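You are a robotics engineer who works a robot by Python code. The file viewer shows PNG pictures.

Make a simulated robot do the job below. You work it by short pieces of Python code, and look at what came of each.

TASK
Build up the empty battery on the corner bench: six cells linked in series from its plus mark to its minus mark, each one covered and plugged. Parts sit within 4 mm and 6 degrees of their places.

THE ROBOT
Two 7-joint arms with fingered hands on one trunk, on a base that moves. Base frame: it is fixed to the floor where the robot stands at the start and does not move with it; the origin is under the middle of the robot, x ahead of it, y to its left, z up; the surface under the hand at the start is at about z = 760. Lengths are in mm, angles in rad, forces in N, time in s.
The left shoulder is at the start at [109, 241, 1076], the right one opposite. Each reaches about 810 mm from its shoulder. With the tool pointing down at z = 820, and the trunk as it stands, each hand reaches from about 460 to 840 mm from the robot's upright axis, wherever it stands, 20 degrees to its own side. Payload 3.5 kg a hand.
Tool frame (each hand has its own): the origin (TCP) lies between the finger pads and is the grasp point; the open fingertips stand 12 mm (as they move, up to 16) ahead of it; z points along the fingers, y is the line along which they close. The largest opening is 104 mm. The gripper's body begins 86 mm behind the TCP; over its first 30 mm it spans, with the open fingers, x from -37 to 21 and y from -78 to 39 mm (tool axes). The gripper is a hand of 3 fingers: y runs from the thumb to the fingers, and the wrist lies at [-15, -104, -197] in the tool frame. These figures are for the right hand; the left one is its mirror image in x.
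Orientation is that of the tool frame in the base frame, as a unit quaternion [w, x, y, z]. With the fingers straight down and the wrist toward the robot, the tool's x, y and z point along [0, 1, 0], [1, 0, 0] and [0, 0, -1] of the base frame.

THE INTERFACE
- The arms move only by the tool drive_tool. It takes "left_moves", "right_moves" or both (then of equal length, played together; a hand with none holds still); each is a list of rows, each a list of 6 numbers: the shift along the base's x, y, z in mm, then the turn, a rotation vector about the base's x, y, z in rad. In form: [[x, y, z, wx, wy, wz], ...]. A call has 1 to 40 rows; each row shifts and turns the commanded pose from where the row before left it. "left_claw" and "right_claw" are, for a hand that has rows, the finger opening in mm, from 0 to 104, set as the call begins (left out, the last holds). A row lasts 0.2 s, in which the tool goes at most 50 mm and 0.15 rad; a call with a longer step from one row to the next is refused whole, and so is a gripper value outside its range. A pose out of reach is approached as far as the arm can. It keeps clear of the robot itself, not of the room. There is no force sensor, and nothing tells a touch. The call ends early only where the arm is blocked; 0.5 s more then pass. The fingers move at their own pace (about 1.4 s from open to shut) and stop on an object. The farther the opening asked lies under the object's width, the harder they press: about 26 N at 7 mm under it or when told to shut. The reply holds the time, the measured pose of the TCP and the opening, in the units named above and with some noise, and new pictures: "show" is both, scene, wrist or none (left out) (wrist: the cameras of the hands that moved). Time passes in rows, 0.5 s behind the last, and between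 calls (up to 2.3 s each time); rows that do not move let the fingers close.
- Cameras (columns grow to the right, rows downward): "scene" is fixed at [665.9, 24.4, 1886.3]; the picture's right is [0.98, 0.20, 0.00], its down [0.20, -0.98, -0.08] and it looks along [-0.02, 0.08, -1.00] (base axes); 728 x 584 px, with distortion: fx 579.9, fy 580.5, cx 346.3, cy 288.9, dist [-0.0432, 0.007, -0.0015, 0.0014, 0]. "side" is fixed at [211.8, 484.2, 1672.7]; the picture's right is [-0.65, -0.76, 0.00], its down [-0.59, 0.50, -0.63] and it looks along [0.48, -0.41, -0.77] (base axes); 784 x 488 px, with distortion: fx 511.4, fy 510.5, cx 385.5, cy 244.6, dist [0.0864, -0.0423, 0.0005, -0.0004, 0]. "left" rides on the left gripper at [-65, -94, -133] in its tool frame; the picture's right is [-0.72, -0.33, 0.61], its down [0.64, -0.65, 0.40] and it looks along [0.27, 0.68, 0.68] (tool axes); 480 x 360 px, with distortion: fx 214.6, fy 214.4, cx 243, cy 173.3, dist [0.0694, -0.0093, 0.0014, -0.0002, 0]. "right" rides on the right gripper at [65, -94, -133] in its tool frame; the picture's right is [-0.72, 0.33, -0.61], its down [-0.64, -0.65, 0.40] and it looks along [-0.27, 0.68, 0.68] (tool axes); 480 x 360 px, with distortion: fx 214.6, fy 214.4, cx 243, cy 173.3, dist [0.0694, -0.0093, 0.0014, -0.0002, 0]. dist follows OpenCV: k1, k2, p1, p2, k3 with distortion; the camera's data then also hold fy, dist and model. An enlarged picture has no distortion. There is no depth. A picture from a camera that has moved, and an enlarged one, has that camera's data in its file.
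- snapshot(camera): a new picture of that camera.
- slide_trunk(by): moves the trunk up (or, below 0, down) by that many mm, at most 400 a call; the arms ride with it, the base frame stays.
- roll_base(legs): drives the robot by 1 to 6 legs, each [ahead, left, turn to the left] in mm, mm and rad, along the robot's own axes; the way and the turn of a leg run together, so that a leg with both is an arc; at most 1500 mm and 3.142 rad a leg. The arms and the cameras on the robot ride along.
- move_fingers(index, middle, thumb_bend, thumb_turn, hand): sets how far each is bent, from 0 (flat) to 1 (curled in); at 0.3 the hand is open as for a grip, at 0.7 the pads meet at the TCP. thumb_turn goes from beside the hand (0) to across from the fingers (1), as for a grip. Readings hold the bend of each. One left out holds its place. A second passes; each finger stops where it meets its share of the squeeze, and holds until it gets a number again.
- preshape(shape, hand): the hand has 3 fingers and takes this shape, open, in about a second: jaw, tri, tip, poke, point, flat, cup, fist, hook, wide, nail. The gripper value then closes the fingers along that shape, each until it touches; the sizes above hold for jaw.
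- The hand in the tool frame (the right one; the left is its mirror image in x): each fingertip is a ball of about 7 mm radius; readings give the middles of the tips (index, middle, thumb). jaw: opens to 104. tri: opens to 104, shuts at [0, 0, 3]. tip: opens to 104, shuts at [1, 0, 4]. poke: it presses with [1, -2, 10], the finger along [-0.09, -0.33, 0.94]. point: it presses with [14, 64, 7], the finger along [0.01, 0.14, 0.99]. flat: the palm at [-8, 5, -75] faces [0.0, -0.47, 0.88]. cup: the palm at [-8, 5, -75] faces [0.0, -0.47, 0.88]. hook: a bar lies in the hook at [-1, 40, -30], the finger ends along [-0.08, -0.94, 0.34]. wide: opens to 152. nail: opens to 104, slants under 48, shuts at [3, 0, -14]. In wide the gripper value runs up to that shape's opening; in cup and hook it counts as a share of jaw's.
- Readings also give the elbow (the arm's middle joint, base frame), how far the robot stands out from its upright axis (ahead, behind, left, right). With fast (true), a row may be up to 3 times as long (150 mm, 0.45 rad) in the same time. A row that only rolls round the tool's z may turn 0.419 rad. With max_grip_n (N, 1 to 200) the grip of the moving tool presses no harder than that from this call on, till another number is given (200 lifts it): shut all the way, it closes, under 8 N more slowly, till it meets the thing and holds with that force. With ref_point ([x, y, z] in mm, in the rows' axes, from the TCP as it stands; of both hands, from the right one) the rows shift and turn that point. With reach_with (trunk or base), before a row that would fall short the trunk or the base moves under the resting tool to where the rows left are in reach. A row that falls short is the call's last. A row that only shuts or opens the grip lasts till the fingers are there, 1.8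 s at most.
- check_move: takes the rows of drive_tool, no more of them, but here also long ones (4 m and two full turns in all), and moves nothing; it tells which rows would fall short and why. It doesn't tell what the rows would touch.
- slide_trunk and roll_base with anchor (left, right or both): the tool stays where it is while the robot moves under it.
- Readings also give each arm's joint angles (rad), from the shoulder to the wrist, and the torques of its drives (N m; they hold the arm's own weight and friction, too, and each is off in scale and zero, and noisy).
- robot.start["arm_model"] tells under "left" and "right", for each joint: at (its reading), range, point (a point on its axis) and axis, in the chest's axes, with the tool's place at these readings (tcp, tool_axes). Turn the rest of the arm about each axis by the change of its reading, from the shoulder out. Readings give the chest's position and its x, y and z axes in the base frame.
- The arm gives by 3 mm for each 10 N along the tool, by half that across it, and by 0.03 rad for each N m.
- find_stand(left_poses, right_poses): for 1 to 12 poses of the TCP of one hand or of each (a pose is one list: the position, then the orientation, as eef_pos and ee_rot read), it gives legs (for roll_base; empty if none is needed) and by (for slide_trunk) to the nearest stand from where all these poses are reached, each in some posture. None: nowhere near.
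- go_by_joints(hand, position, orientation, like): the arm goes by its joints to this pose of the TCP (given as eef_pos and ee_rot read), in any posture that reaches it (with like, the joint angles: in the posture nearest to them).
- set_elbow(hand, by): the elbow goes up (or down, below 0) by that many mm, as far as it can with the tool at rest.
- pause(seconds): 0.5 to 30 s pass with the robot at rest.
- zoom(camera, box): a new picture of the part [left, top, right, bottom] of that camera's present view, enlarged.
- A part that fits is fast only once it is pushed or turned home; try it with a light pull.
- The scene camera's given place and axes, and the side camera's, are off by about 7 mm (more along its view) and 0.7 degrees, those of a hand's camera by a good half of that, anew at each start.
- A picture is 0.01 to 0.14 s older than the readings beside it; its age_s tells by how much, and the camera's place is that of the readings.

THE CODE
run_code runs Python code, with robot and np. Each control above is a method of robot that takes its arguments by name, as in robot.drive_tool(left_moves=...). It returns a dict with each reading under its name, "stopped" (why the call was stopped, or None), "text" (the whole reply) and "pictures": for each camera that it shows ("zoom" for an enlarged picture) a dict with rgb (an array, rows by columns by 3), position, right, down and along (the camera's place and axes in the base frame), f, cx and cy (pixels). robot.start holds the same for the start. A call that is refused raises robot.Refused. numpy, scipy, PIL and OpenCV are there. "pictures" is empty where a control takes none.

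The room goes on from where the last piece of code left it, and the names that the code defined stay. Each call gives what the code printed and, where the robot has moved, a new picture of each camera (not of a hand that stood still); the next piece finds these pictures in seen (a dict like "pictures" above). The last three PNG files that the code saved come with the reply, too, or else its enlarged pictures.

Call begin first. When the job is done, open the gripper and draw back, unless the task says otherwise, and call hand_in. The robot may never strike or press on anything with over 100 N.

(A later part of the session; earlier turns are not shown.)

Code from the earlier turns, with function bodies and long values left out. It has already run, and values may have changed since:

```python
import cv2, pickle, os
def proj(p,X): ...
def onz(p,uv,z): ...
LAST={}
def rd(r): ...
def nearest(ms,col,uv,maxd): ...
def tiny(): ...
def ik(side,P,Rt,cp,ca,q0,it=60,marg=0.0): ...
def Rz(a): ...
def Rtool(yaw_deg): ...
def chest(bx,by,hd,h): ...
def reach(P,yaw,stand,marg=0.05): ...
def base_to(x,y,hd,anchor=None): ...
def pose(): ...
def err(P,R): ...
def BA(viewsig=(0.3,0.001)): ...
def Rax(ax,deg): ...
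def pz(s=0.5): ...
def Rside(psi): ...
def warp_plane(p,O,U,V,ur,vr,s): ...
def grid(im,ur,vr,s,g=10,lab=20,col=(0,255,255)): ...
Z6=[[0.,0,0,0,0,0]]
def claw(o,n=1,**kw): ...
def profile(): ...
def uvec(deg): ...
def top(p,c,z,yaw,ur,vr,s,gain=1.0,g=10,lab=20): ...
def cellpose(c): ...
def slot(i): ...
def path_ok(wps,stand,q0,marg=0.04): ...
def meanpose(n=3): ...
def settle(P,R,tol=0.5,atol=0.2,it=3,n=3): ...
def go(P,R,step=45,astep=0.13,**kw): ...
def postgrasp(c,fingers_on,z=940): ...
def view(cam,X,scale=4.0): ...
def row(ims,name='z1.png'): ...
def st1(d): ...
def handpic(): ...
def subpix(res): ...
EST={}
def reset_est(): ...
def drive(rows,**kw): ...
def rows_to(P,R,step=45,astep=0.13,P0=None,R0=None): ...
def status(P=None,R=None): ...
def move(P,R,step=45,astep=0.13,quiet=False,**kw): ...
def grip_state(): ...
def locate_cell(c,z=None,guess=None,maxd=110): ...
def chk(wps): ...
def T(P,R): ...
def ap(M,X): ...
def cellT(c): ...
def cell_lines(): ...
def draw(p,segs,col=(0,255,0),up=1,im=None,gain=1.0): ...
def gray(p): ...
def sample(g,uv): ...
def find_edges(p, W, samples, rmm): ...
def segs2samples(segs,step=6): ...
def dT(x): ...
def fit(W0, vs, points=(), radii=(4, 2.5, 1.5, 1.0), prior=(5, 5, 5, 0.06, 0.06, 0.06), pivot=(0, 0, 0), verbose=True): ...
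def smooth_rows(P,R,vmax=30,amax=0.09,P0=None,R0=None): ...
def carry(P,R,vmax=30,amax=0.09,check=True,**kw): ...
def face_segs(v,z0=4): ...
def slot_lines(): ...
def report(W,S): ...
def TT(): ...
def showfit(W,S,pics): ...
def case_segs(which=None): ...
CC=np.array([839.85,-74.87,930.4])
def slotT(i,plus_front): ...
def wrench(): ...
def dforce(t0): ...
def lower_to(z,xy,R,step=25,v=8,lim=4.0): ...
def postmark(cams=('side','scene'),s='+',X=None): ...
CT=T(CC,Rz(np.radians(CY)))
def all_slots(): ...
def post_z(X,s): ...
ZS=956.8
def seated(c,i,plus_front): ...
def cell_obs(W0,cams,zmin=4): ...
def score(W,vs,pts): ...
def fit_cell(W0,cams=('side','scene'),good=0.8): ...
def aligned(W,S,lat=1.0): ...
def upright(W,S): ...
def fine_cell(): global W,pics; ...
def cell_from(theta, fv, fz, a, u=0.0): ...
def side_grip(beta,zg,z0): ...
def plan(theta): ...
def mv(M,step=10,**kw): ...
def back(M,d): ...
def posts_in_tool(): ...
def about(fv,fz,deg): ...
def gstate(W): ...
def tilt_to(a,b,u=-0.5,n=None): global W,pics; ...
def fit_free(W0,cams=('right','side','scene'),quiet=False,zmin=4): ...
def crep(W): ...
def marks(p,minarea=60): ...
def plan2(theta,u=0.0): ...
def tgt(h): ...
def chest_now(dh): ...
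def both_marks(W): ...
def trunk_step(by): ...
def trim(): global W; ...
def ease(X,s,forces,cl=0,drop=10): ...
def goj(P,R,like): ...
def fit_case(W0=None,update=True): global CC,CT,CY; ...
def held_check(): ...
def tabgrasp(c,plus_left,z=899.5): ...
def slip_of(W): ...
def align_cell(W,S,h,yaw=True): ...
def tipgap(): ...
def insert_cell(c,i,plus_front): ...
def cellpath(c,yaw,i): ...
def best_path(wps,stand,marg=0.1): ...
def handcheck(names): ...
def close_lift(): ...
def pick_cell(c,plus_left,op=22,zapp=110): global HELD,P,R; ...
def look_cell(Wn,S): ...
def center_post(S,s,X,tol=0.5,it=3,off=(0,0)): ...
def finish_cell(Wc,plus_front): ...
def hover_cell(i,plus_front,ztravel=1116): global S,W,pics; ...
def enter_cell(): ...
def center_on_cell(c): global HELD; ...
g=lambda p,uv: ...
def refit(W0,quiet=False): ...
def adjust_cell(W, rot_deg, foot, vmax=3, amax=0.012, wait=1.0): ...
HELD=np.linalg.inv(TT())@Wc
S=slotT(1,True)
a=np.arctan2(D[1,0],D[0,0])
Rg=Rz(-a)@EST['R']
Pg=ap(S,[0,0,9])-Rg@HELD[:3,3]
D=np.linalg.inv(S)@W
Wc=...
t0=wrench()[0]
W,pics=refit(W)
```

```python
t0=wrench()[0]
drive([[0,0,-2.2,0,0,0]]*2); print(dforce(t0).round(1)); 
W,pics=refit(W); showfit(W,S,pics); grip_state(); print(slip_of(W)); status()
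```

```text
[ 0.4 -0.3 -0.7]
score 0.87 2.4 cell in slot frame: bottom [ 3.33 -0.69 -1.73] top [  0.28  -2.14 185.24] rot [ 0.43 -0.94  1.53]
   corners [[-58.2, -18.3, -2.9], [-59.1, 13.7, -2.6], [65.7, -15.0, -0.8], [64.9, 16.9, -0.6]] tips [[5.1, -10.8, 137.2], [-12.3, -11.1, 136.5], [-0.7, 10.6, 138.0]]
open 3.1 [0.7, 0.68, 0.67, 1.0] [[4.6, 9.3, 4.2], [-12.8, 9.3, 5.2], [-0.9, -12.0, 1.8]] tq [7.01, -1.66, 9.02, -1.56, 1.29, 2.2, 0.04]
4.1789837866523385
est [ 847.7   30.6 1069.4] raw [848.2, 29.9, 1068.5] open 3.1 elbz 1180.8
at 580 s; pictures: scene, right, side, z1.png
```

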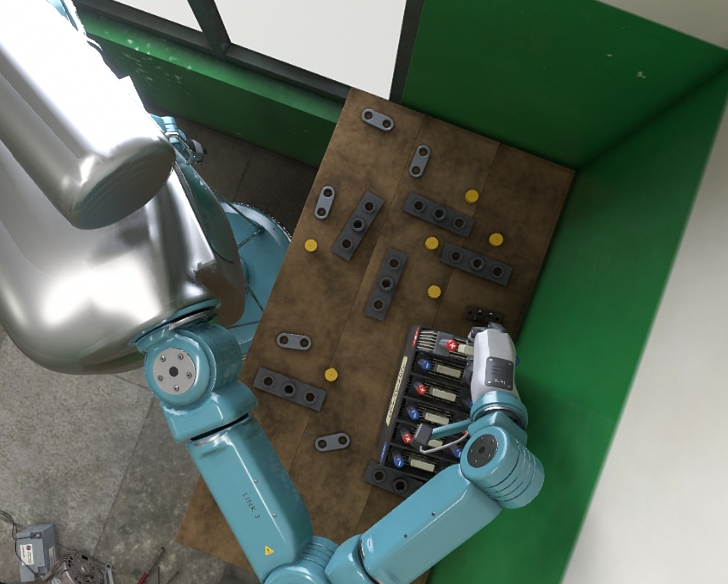

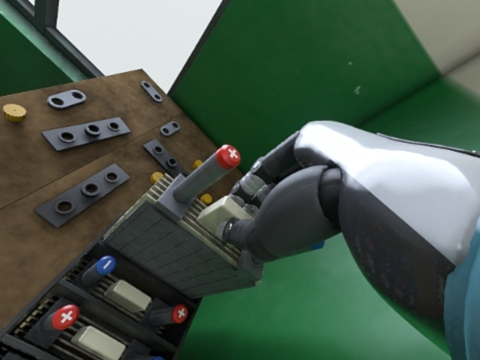

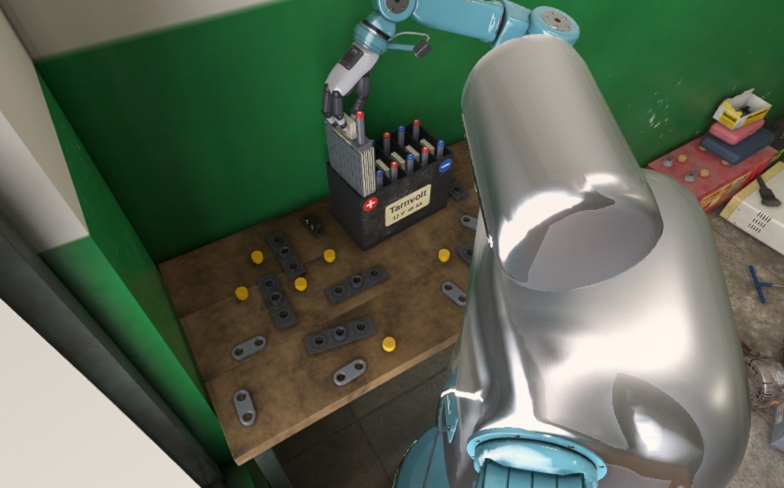

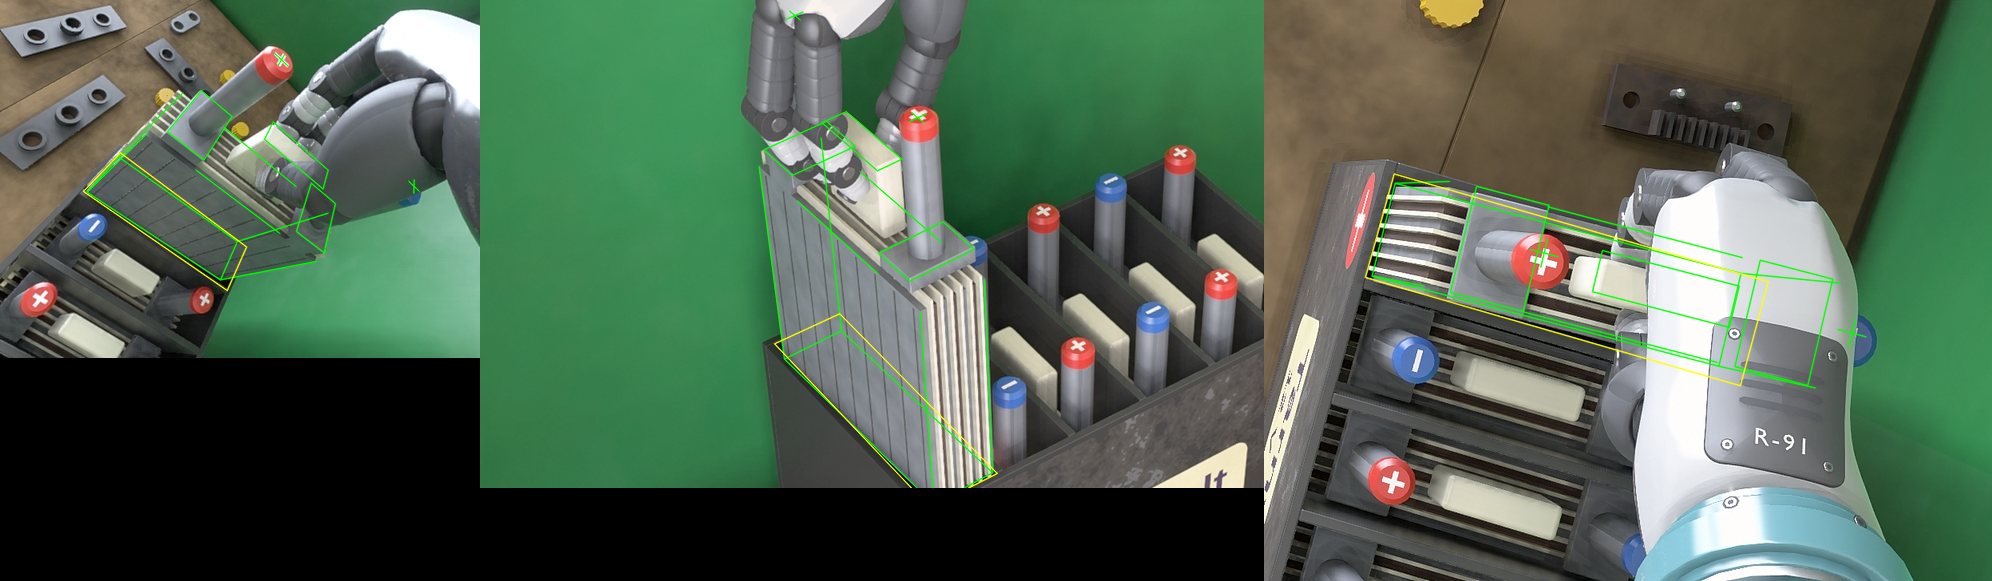

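```python
t0=wrench()[0]; z0=EST['P'][2]; du=-S[:3,0]
drive([[float(du[0]*1.5),float(du[1]*1.5),-0.7,0,0,0]]*2); print(dforce(t0).round(1))
for j in range(2):
    drive([[0,0,-2.5,0,0,0]]*2); f=dforce(t0); print(f.round(1),EST['P'].round(1))
    if f[2]<-3.5: print('caught'); break
W,pics=refit(T([0,0,EST['P'][2]-z0]+du*3,np.eye(3))@W); showfit(W,S,pics); grip_state()
```

```text
[0.9 1.3 0.2]
[-0.5  0.9  0.8] [ 851.    30.1 1063.1]
[0.  0.2 0.5] [ 850.8   30.3 1058.4]
score 0.70 1.0 cell in slot frame: bottom [ -0.53   0.07 -17.44] top [ -4.35  -0.53 169.52] rot [ 0.18 -1.17  0.99]
   corners [[-62.2, -17.0, -18.8], [-62.8, 15.0, -18.7], [61.7, -14.9, -16.2], [61.2, 17.1, -16.1]] tips [[8.1, -11.4, 142.3], [-9.5, -11.5, 142.3], [0.1, 9.0, 142.2]]
open 3.3 [0.69, 0.68, 0.67, 1.0] [[6.1, 8.7, 3.7], [-11.5, 8.3, 4.0], [-1.4, -11.9, 2.4]] tq [7.11, -1.94, 9.31, -1.74, 1.36, 1.97, 0.03]
at 583 s; pictures: scene, right, side, z1.png
```

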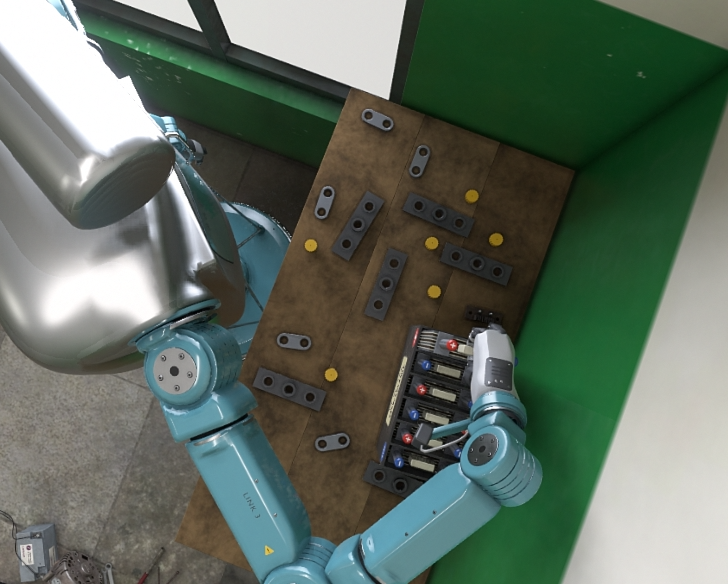

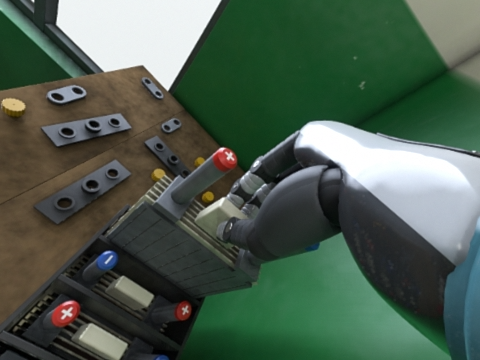

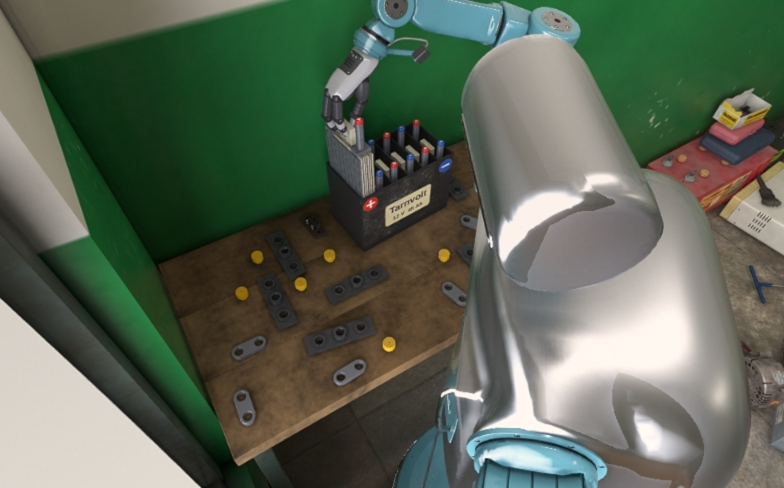

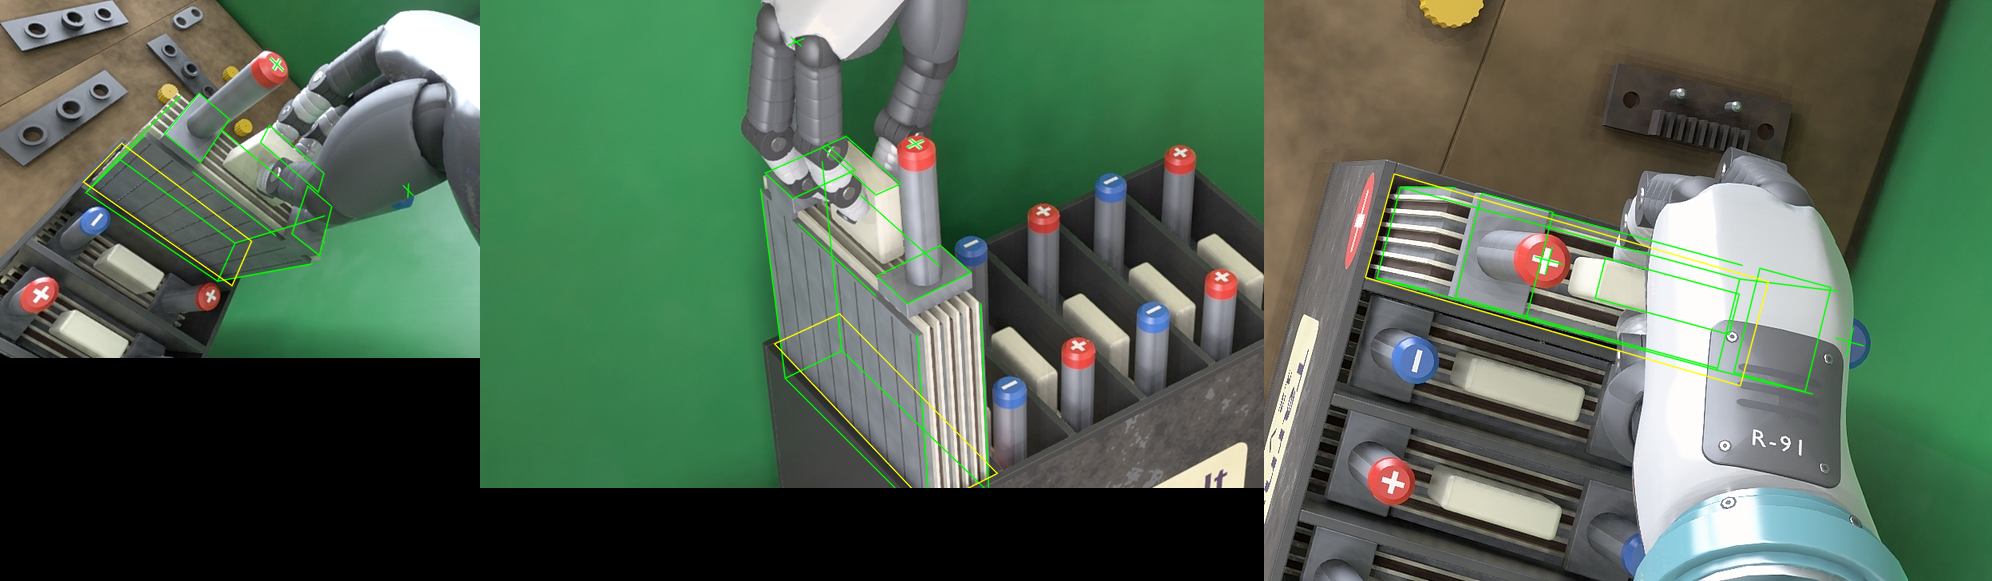

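```python
tiny()
H=np.linalg.inv(TT())@W; du=S[:3,0]; RI=EST['R'].copy()
Pt=np.r_[EST['P'][:2]+du[:2]*2.2,941]
drive(smooth_rows(Pt,RI,vmax=18)); status(Pt,RI); grip_state()
X=ap(TT()@H,[43,0,187]); X,e=postmark(s='+',X=X); print('post',ap(np.linalg.inv(S),X).round(1),e)
if X[2]>ZS+4:
    z1=EST['P'][2]; drive([[0,0,(938.5-z1)/2,0,0,0]]*2); X=X-[0,0,z1-EST['P'][2]]
    ease(X,'+',[22,19,17,16,15]+list(np.arange(14.5,3,-0.4)))
reset_est(); move(EST['P']+[0,0,15],RI,step=8,quiet=True); move(EST['P']+[0,0,90],RI,quiet=True,right_claw=22,max_grip_n=200)
vs,vd=seated('C',1,True); row([vs,vd])
```

```text
est [848.4  31.1 940.9] err [ 0.2 -0.7  0.1] [-0.    0.06  0.01] raw [848.3, 31.5, 940.9] open 3.2 elbz 1172.3
open 3.2 [0.69, 0.68, 0.67, 1.0] [[7.8, 8.2, 4.2], [-11.5, 8.3, 4.0], [-0.1, -11.4, 3.5]] tq [6.98, 0.15, 9.42, 1.03, 1.38, 1.73, 0.14]
post [42.6 -1.4 51.6] [0.1728103231934415, 0.17281032319306677]
22.0:979.6 19.0:979.3 17.0:978.7 16.0:977.1 15.0:977.0 14.5:976.4 14.1:955.0 
not seen -
C slot 1 ['+ [-45.     0.24] z 956.3']
at 592 s; pictures: scene, right, side, tiny.png, z1.png
```

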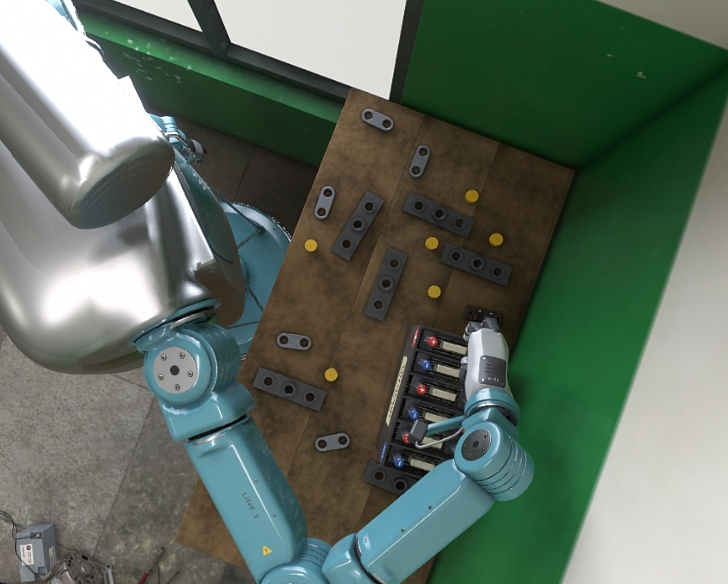

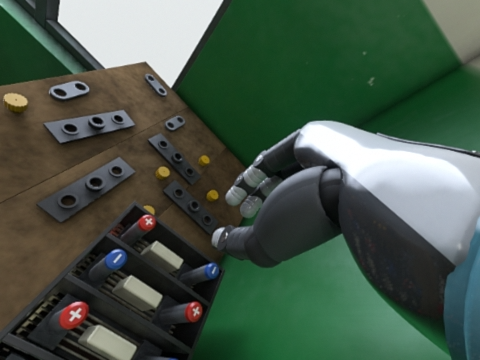

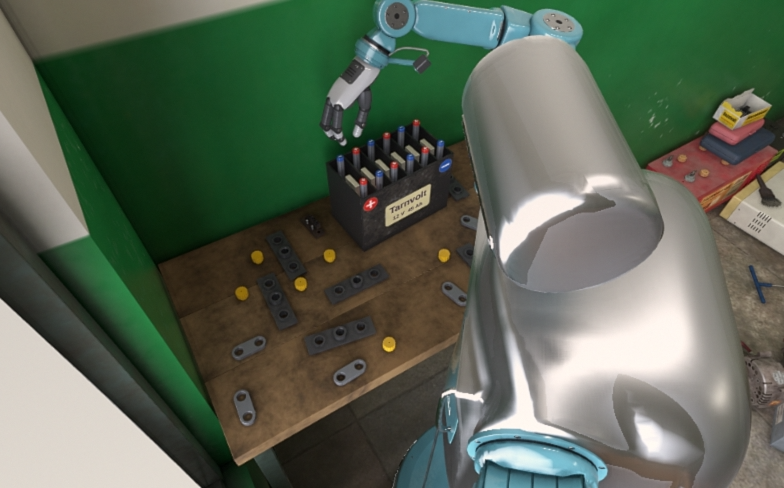

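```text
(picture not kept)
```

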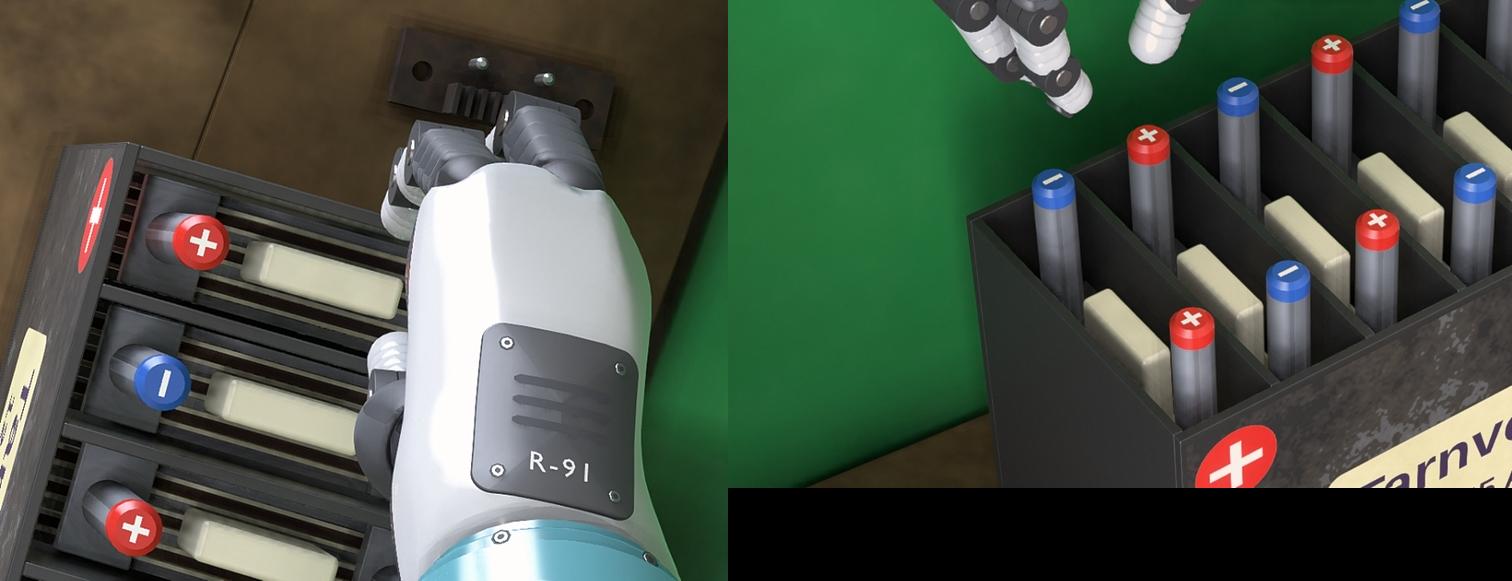

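```python
tiny()
carry([800,330,1030],Rtool(20),vmax=45,amax=0.12)
vs=view('scene',CC+[0,0,20],4); row([vs])
```

```text
est [ 798.4  329.9 1029.6] err [1.6 0.1 0.4] [0.15 0.08 0.03] raw [797.7, 329.9, 1029.4] open 19.5 elbz 1241.1
at 595 s; pictures: scene, right, side, tiny.png, z1.png
```

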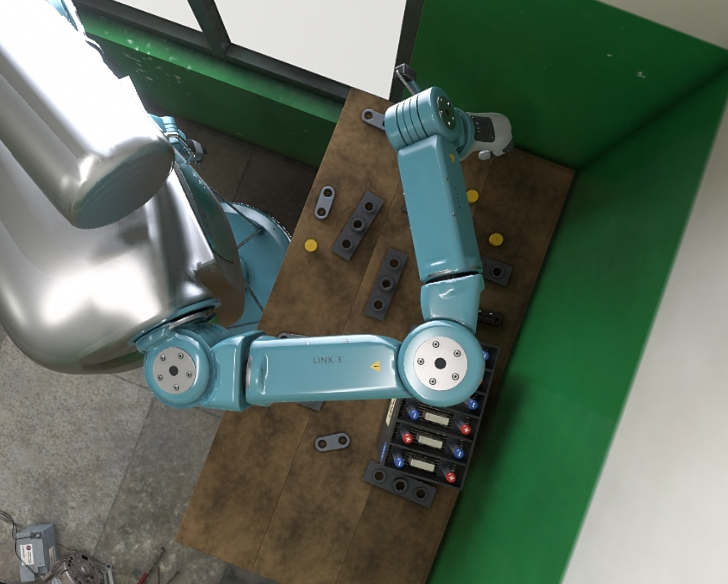

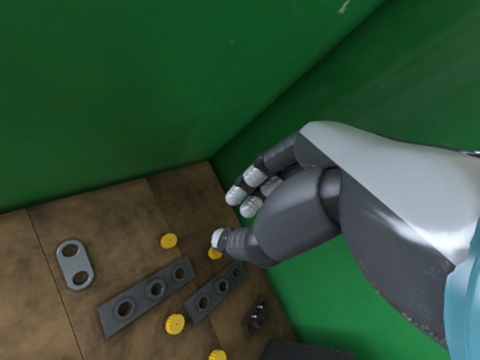

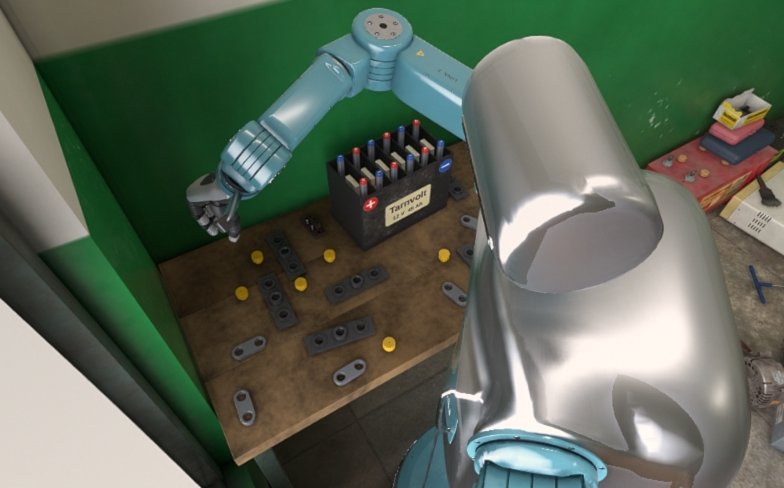

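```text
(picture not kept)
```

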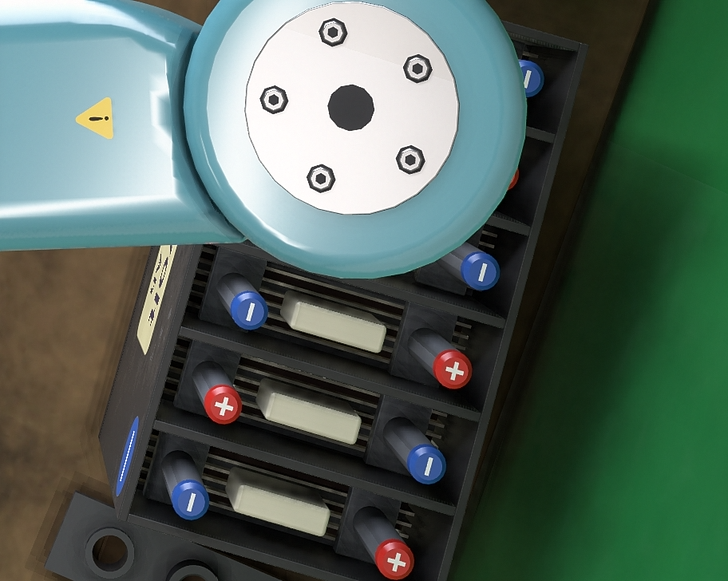

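```python
tiny()
base_to(197,47,0.354); reset_est(); status()
carry([660,90,1030],Rtool(45),vmax=45,amax=0.12)
fit_case()
POST={}
def posts(show=True):
    pics=[view('scene',ap(CT,[0,vv,26]),5.5) for vv in (80,0,-80)]
    for i in range(1,7):
        p=pics[(i-1)//2]; ms=marks(p,600); o=[]
        for u in (-43,43):
            s='+' if (u<0)==(i%2==1) else '-'; X=ap(CT,[u,(3.5-i)*40,26.4]); a=nearest(ms,s,proj(p,X)[0],30)
            if a is None: o.append('--'); continue
            Xs=onz(p,a[1],ZS)[0]; POST[i,u]=Xs; o.append('%s %s'%(s,((Xs-X)@CT[:3,:3])[:2].round(2)))
        print(i,o)
    return pics
pics=posts(); row([pics[0],pics[2]])
```

```text
base [196.2, 44.6, 0.352] [605.0, 240.0, 342.0, 428.0]
est [ 755.7  120.3 1028.6] raw [755.7, 120.3, 1028.6] open 19.6 elbz 1238.2
est [ 662.    87.3 1031.9] err [-2.   2.7 -1.9] [ 0.17 -0.19  0.03] raw [662.0, 87.3, 1031.9] open 19.6 elbz 1229.1
case score 0.52 moved [ 0.18  0.42 -0.  ] 0.07
[839.97 -71.76 930.4 ] -5.174465203801385
1 ['+ [-2.05 -0.13]', '- [-2.07  0.28]']
2 ['- [-2.06  0.33]', '+ [-2.11  0.45]']
3 ['+ [0.88 0.52]', '- [ 0.85 -0.15]']
4 ['- [ 0.32 -1.55]', '+ [ 0.27 -1.51]']
5 ['+ [ 0.15 -0.88]', '- [ 0.08 -1.1 ]']
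6 ['- [-2.35 -1.26]', '+ [-2.44 -1.26]']
at 600 s; pictures: scene, right, left, side, tiny.png, z1.png
```

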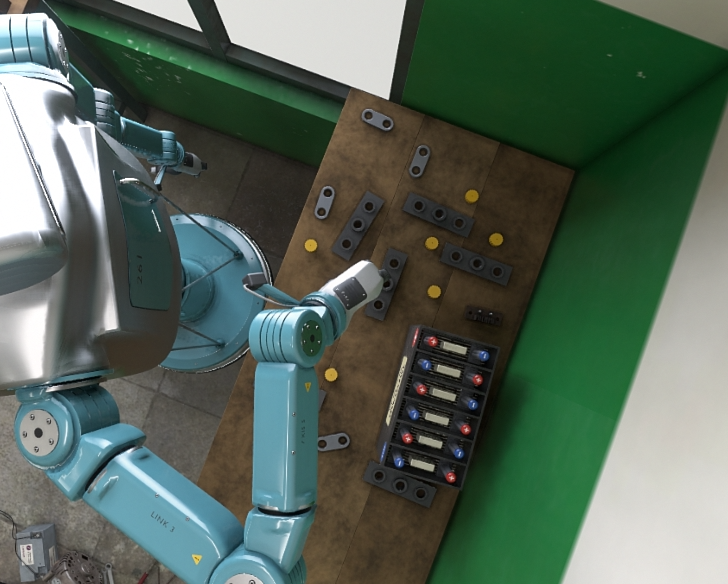

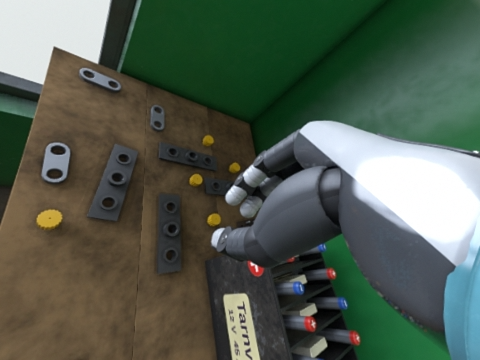

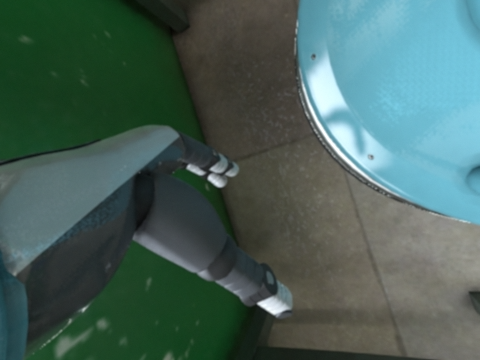

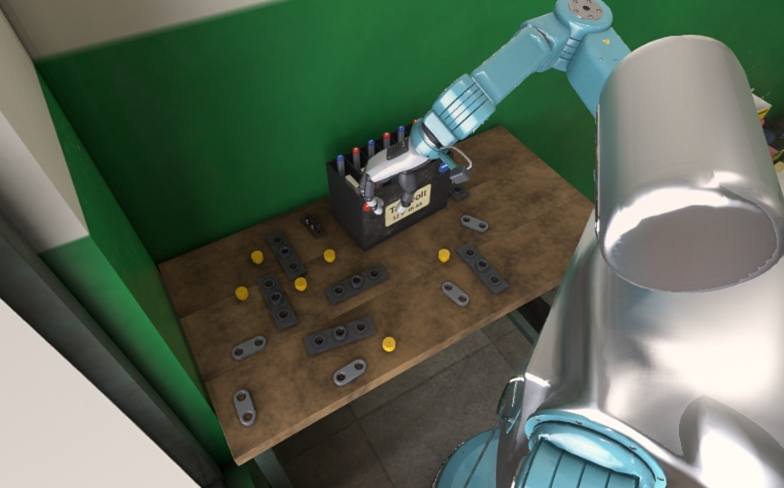

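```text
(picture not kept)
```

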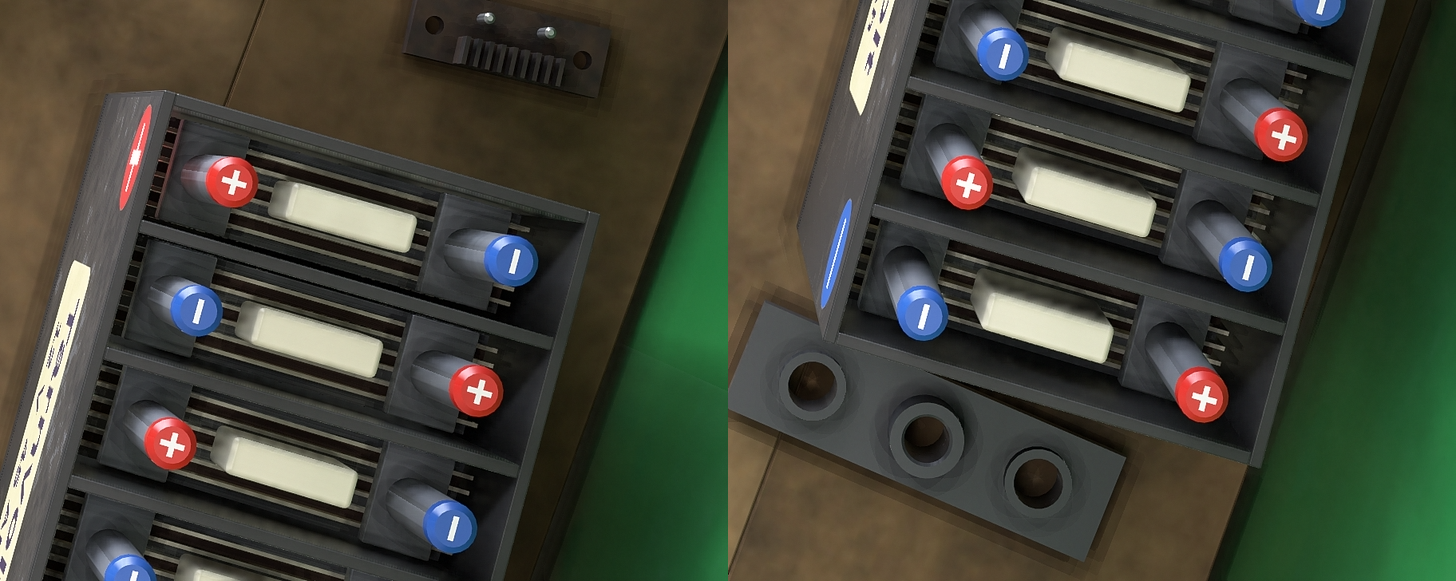

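```python
tiny()
carry([660,150,960],Rtool(40),vmax=30)
ims=[]
for sh in ('tri','tip','nail'):
    rd(robot.preshape(shape=sh,hand='right'))
    for o in (40,26):
        drive(Z6*1,right_claw=o,max_grip_n=200); pz(0.5); print(sh,o,LAST['right_opening'],LAST['right_bend'],LAST['right_fingertips'])
    ims.append(view('side',EST['P']+[0,0,25],5.5)['rgb'][:,130:650])
row(ims)
```

```text
est [658.5 152.6 960.1] err [ 1.5 -2.6 -0.1] [-0.16  0.2   0.05] raw [658.5, 152.6, 960.1] open 19.6 elbz 1192.1
tri 40 40.5 [0.54, 0.55, 0.55, 1.0] [[8.4, 26.7, 3.3], [-7.4, 26.9, 3.8], [0.0, -28.1, 3.0]]
tri 26 24.4 [0.61, 0.6, 0.61, 1.0] [[8.1, 19.4, 4.3], [-10.1, 19.3, 3.5], [0.0, -21.6, 3.1]]
tip 40 41.4 [0.55, 0.93, 0.55, 1.0] [[0.3, 26.5, 3.8], [-9.5, -3.8, -46.9], [0.7, -27.7, 2.7]]
tip 26 24.4 [0.6, 0.93, 0.6, 1.0] [[1.0, 20.4, 4.8], [-9.5, -3.8, -46.9], [-0.7, -20.8, 3.6]]
nail 40 40.0 [0.65, 0.93, 0.43, 1.0] [[2.3, 27.1, -14.3], [-9.5, -3.8, -46.9], [0.1, -27.5, -15.2]]
nail 26 26.4 [0.71, 0.93, 0.5, 1.0] [[1.8, 20.6, -14.3], [-9.5, -3.8, -46.9], [1.8, -21.7, -14.8]]
at 617 s; pictures: scene, right, side, tiny.png, z1.png
```

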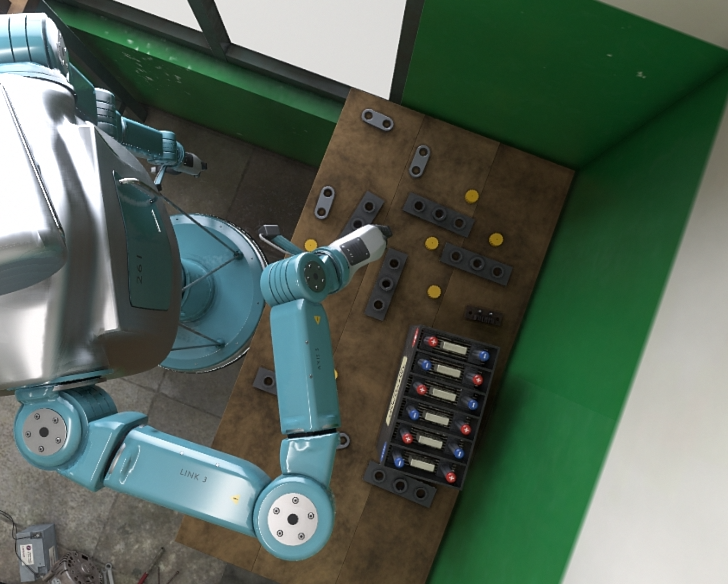

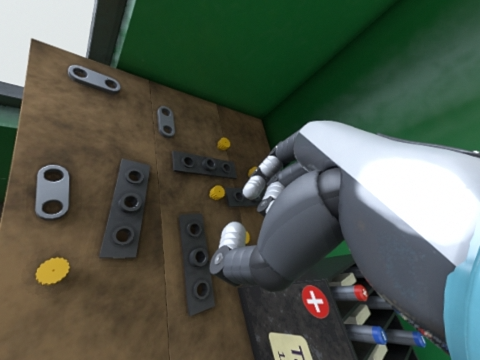

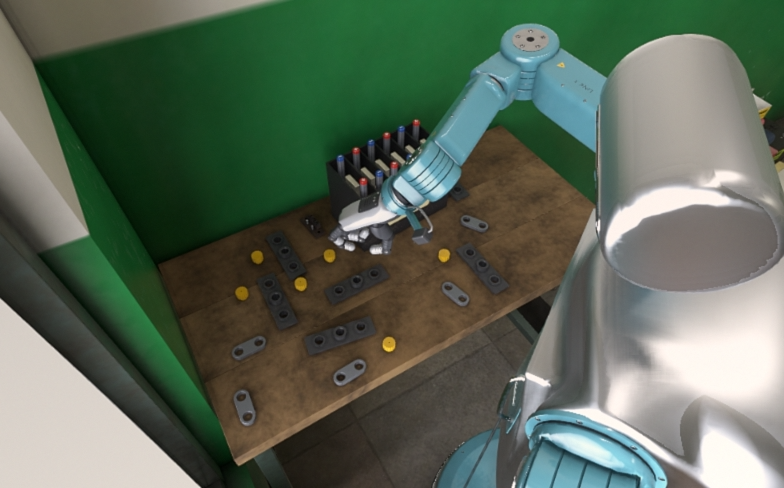

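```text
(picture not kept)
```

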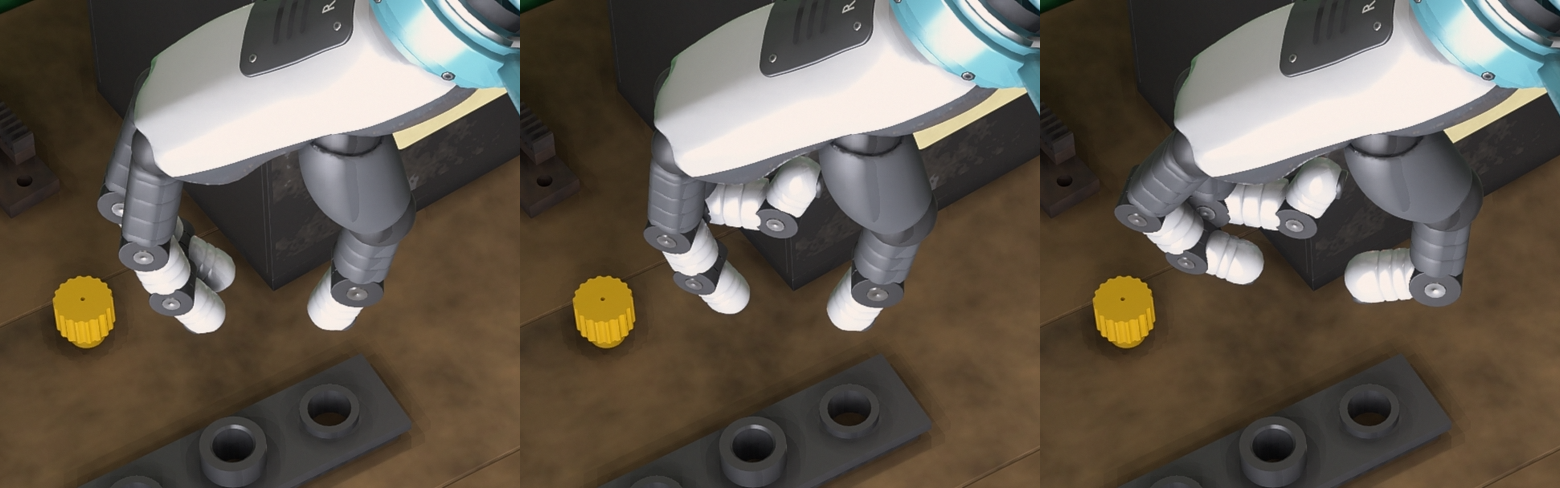

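```python
tiny()
rd(robot.preshape(shape='tip',hand='right')); drive(Z6,right_claw=38)
carry([735,150,830],Rtool(60),vmax=25)
p1=view('right',[712,128,775],2.2); p2=view('right',[814,127,775],6); p3=view('side',[665,235,775],6)
row([cv2.resize(np.clip(255*(p1['rgb']/255.)**(1/1.5),0,255).astype(np.uint8),None,fx=1.5,fy=1.5),p2,np.clip(255*(p3['rgb']/255.)**(1/1.5),0,255).astype(np.uint8)])
```

```text
est [736.4 148.7 828.7] err [-1.4  1.3  1.3] [ 0.02  0.07 -0.14] raw [737.1, 148.1, 828.0] open 39.4 elbz 1137.1
at 622 s; pictures: scene, right, side, tiny.png, z1.png
```

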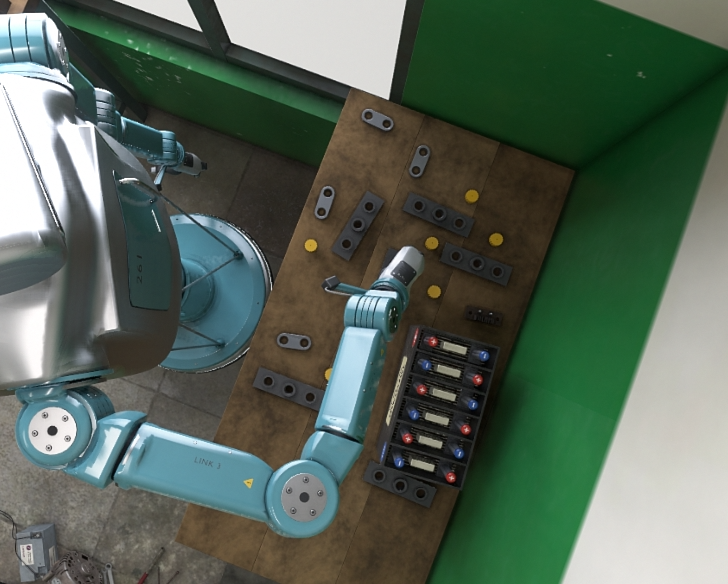

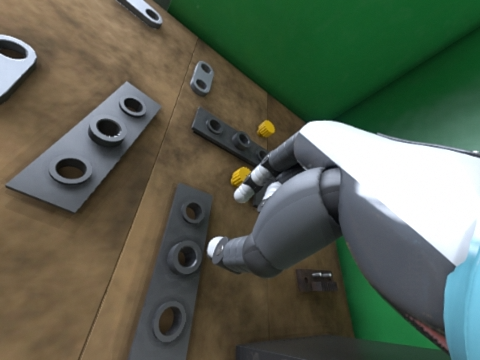

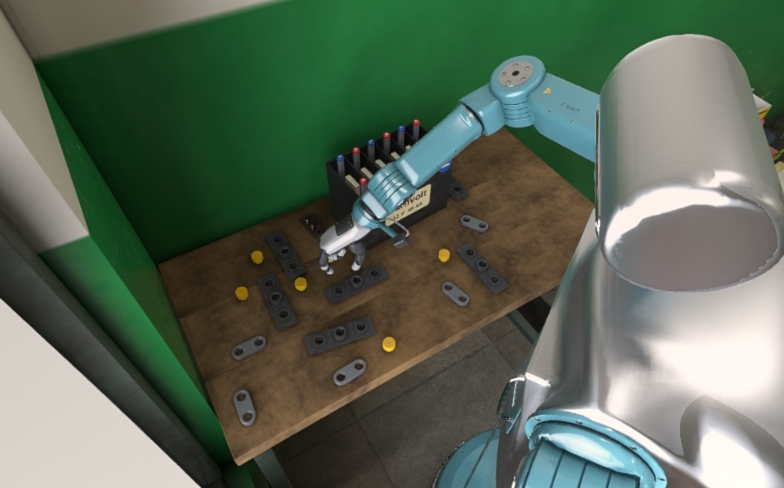

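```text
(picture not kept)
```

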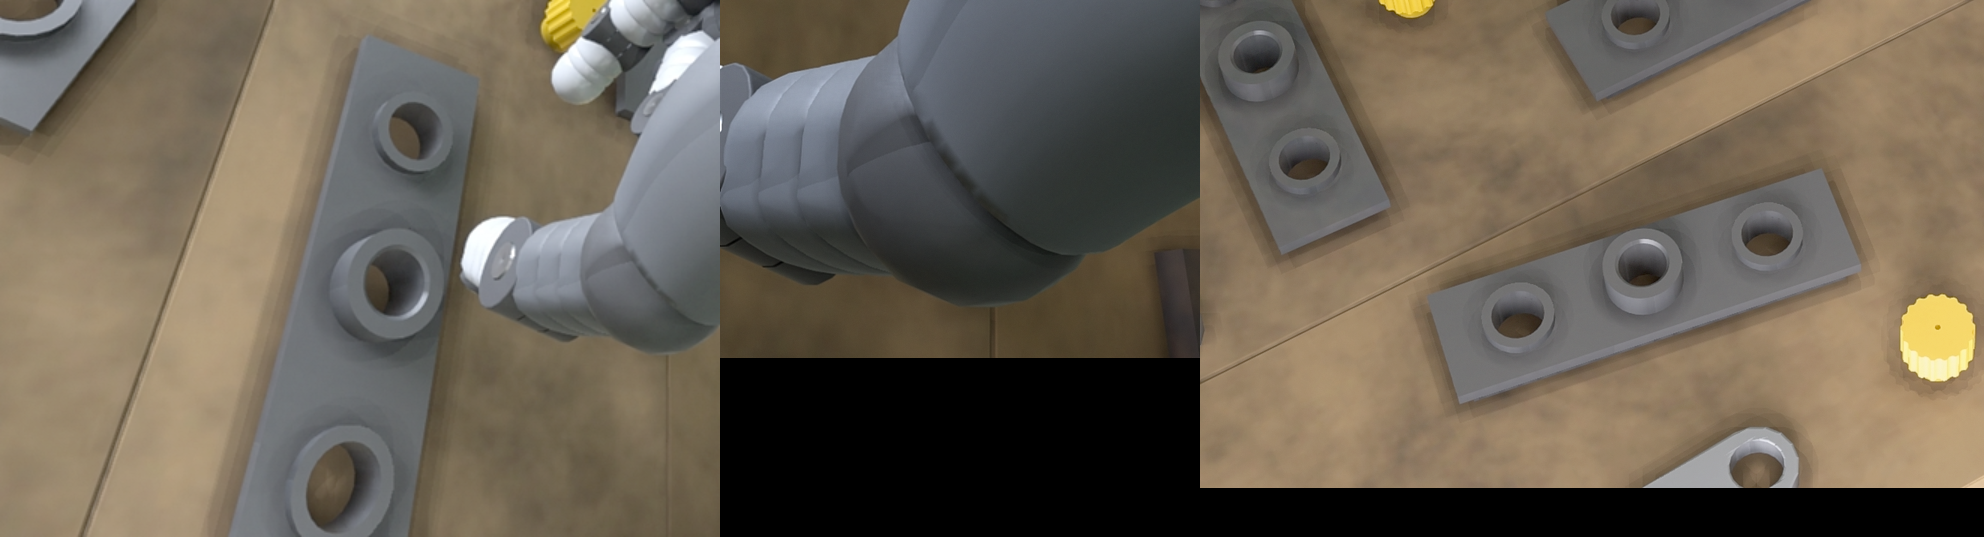

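```python
tiny()
def bright(p,g=1.5,s=1.0):
    im=np.clip(255*(np.asarray(p['rgb'] if isinstance(p,dict) else p)/255.)**(1/g),0,255).astype(np.uint8)
    return im if s==1 else cv2.resize(im,None,fx=s,fy=s,interpolation=cv2.INTER_CUBIC)
q1=view('right',[650,190,772],5); q2=view('right',[680,280,772],5); q3=view('right',[740,375,768],6)
row([bright(q1,1.6,1.35),bright(q2,1.6,1.35),bright(q3,1.3,1.35)])
```

```text
at 622 s; pictures: tiny.png, z1.png
```

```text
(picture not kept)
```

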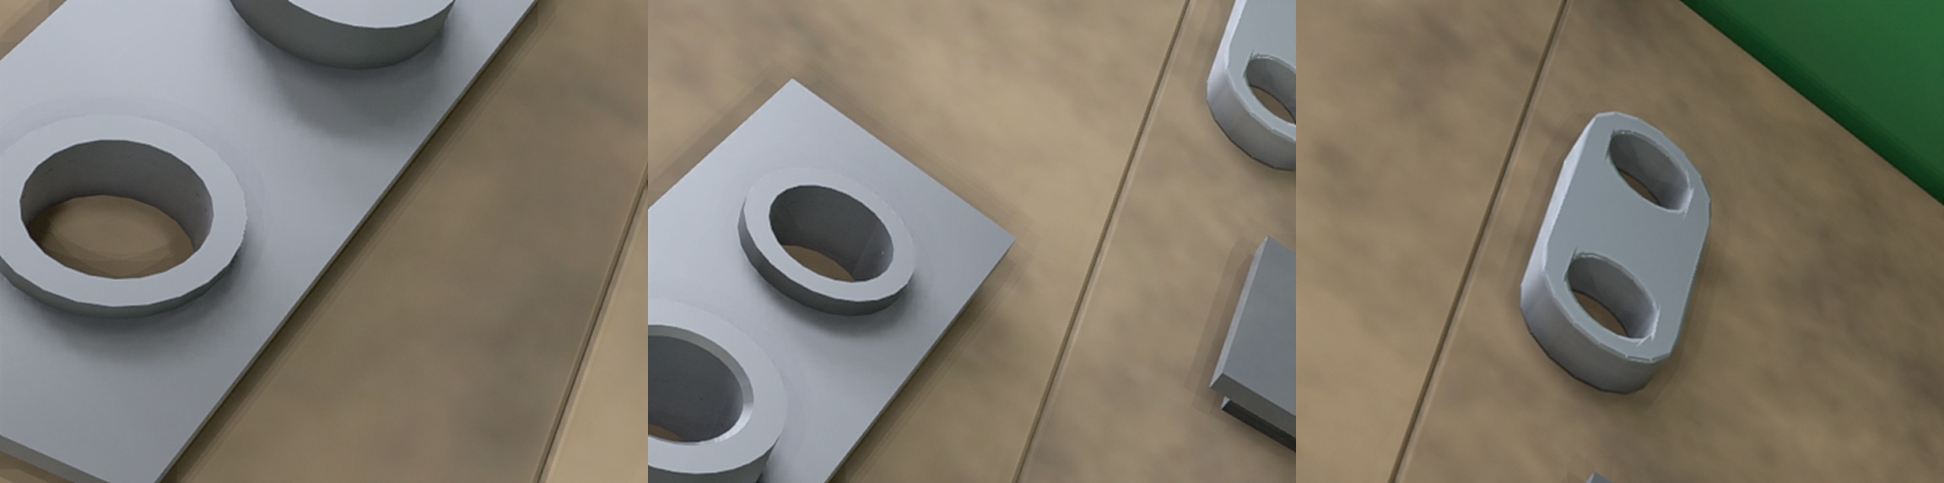

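```python
tiny()
def circ(c,r,tag,n=24,a0=0,a1=360):
    return [(np.array([c[0]+r*np.cos(a),c[1]+r*np.sin(a),c[2]]),np.array([-np.sin(a),np.cos(a),0]),'edge',tag) for a in np.radians(a0+(np.arange(n)+0.5)*(a1-a0)/n)]
def circsegs(c,r,n=24):
    a=np.linspace(0,2*np.pi,n+1); P=np.c_[c[0]+r*np.cos(a),c[1]+r*np.sin(a),np.full(n+1,c[2])]; return [(P[i],P[i+1]) for i in range(n)]
KP=dict(L=68.5,Wd=19.6,hr=4.0,hn=11.0,ri=8.75,ro=12.0,rn=13.2,rni=9.2,d=43.0)
def cover_samples(k=None):
    k=k or KP; L,w=k['L'],k['Wd']
    S=[]
    for a,b,n in (((-L+2,-w,0),(L-2,-w,0),16),((-L+2,w,0),(L-2,w,0),16),((-L,-w+2,0),(-L,w-2,0),6),((L,-w+2,0),(L,w-2,0),6)):
        a=np.array(a);b=np.array(b); S+=[(a+(b-a)*(j+.5)/n,(b-a)/np.linalg.norm(b-a),'edge','long' if n==16 else 'end') for j in range(n)]
    for s in (-1,1): S+=circ((s*k['d'],0,k['hr']),k['ri'],'ri')+circ((s*k['d'],0,k['hr']),k['ro'],'ro',12)
    S+=circ((0,0,k['hn']),k['rn'],'rn',16)+circ((0,0,k['hn']),k['rni'],'rni',12)
    return S
def cover_lines(k=None):
    k=k or KP; L,w=k['L'],k['Wd']; c=[(-L,-w,0),(L,-w,0),(L,w,0),(-L,w,0)]
    S=[(c[i],c[(i+1)%4]) for i in range(4)]
    for s in (-1,1): S+=circsegs((s*k['d'],0,k['hr']),k['ri'])+circsegs((s*k['d'],0,k['hr']),k['ro'])
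    S+=circsegs((0,0,k['hn']),k['rn'])+circsegs((0,0,k['hn']),k['rni'])
    return np.array(S,float)
ps=view('scene',[660,232,775],6); pd=view('side',[660,232,775],6); pr=view('right',[655,225,775],2.3)
q=view('right',[735,290,768],6)
row([top(ps,(660,232),775,70,(-85,85),(-40,40),5,gain=1.5),bright(q,1.8,1.5)])
```

```text
at 622 s; pictures: tiny.png, z1.png
```

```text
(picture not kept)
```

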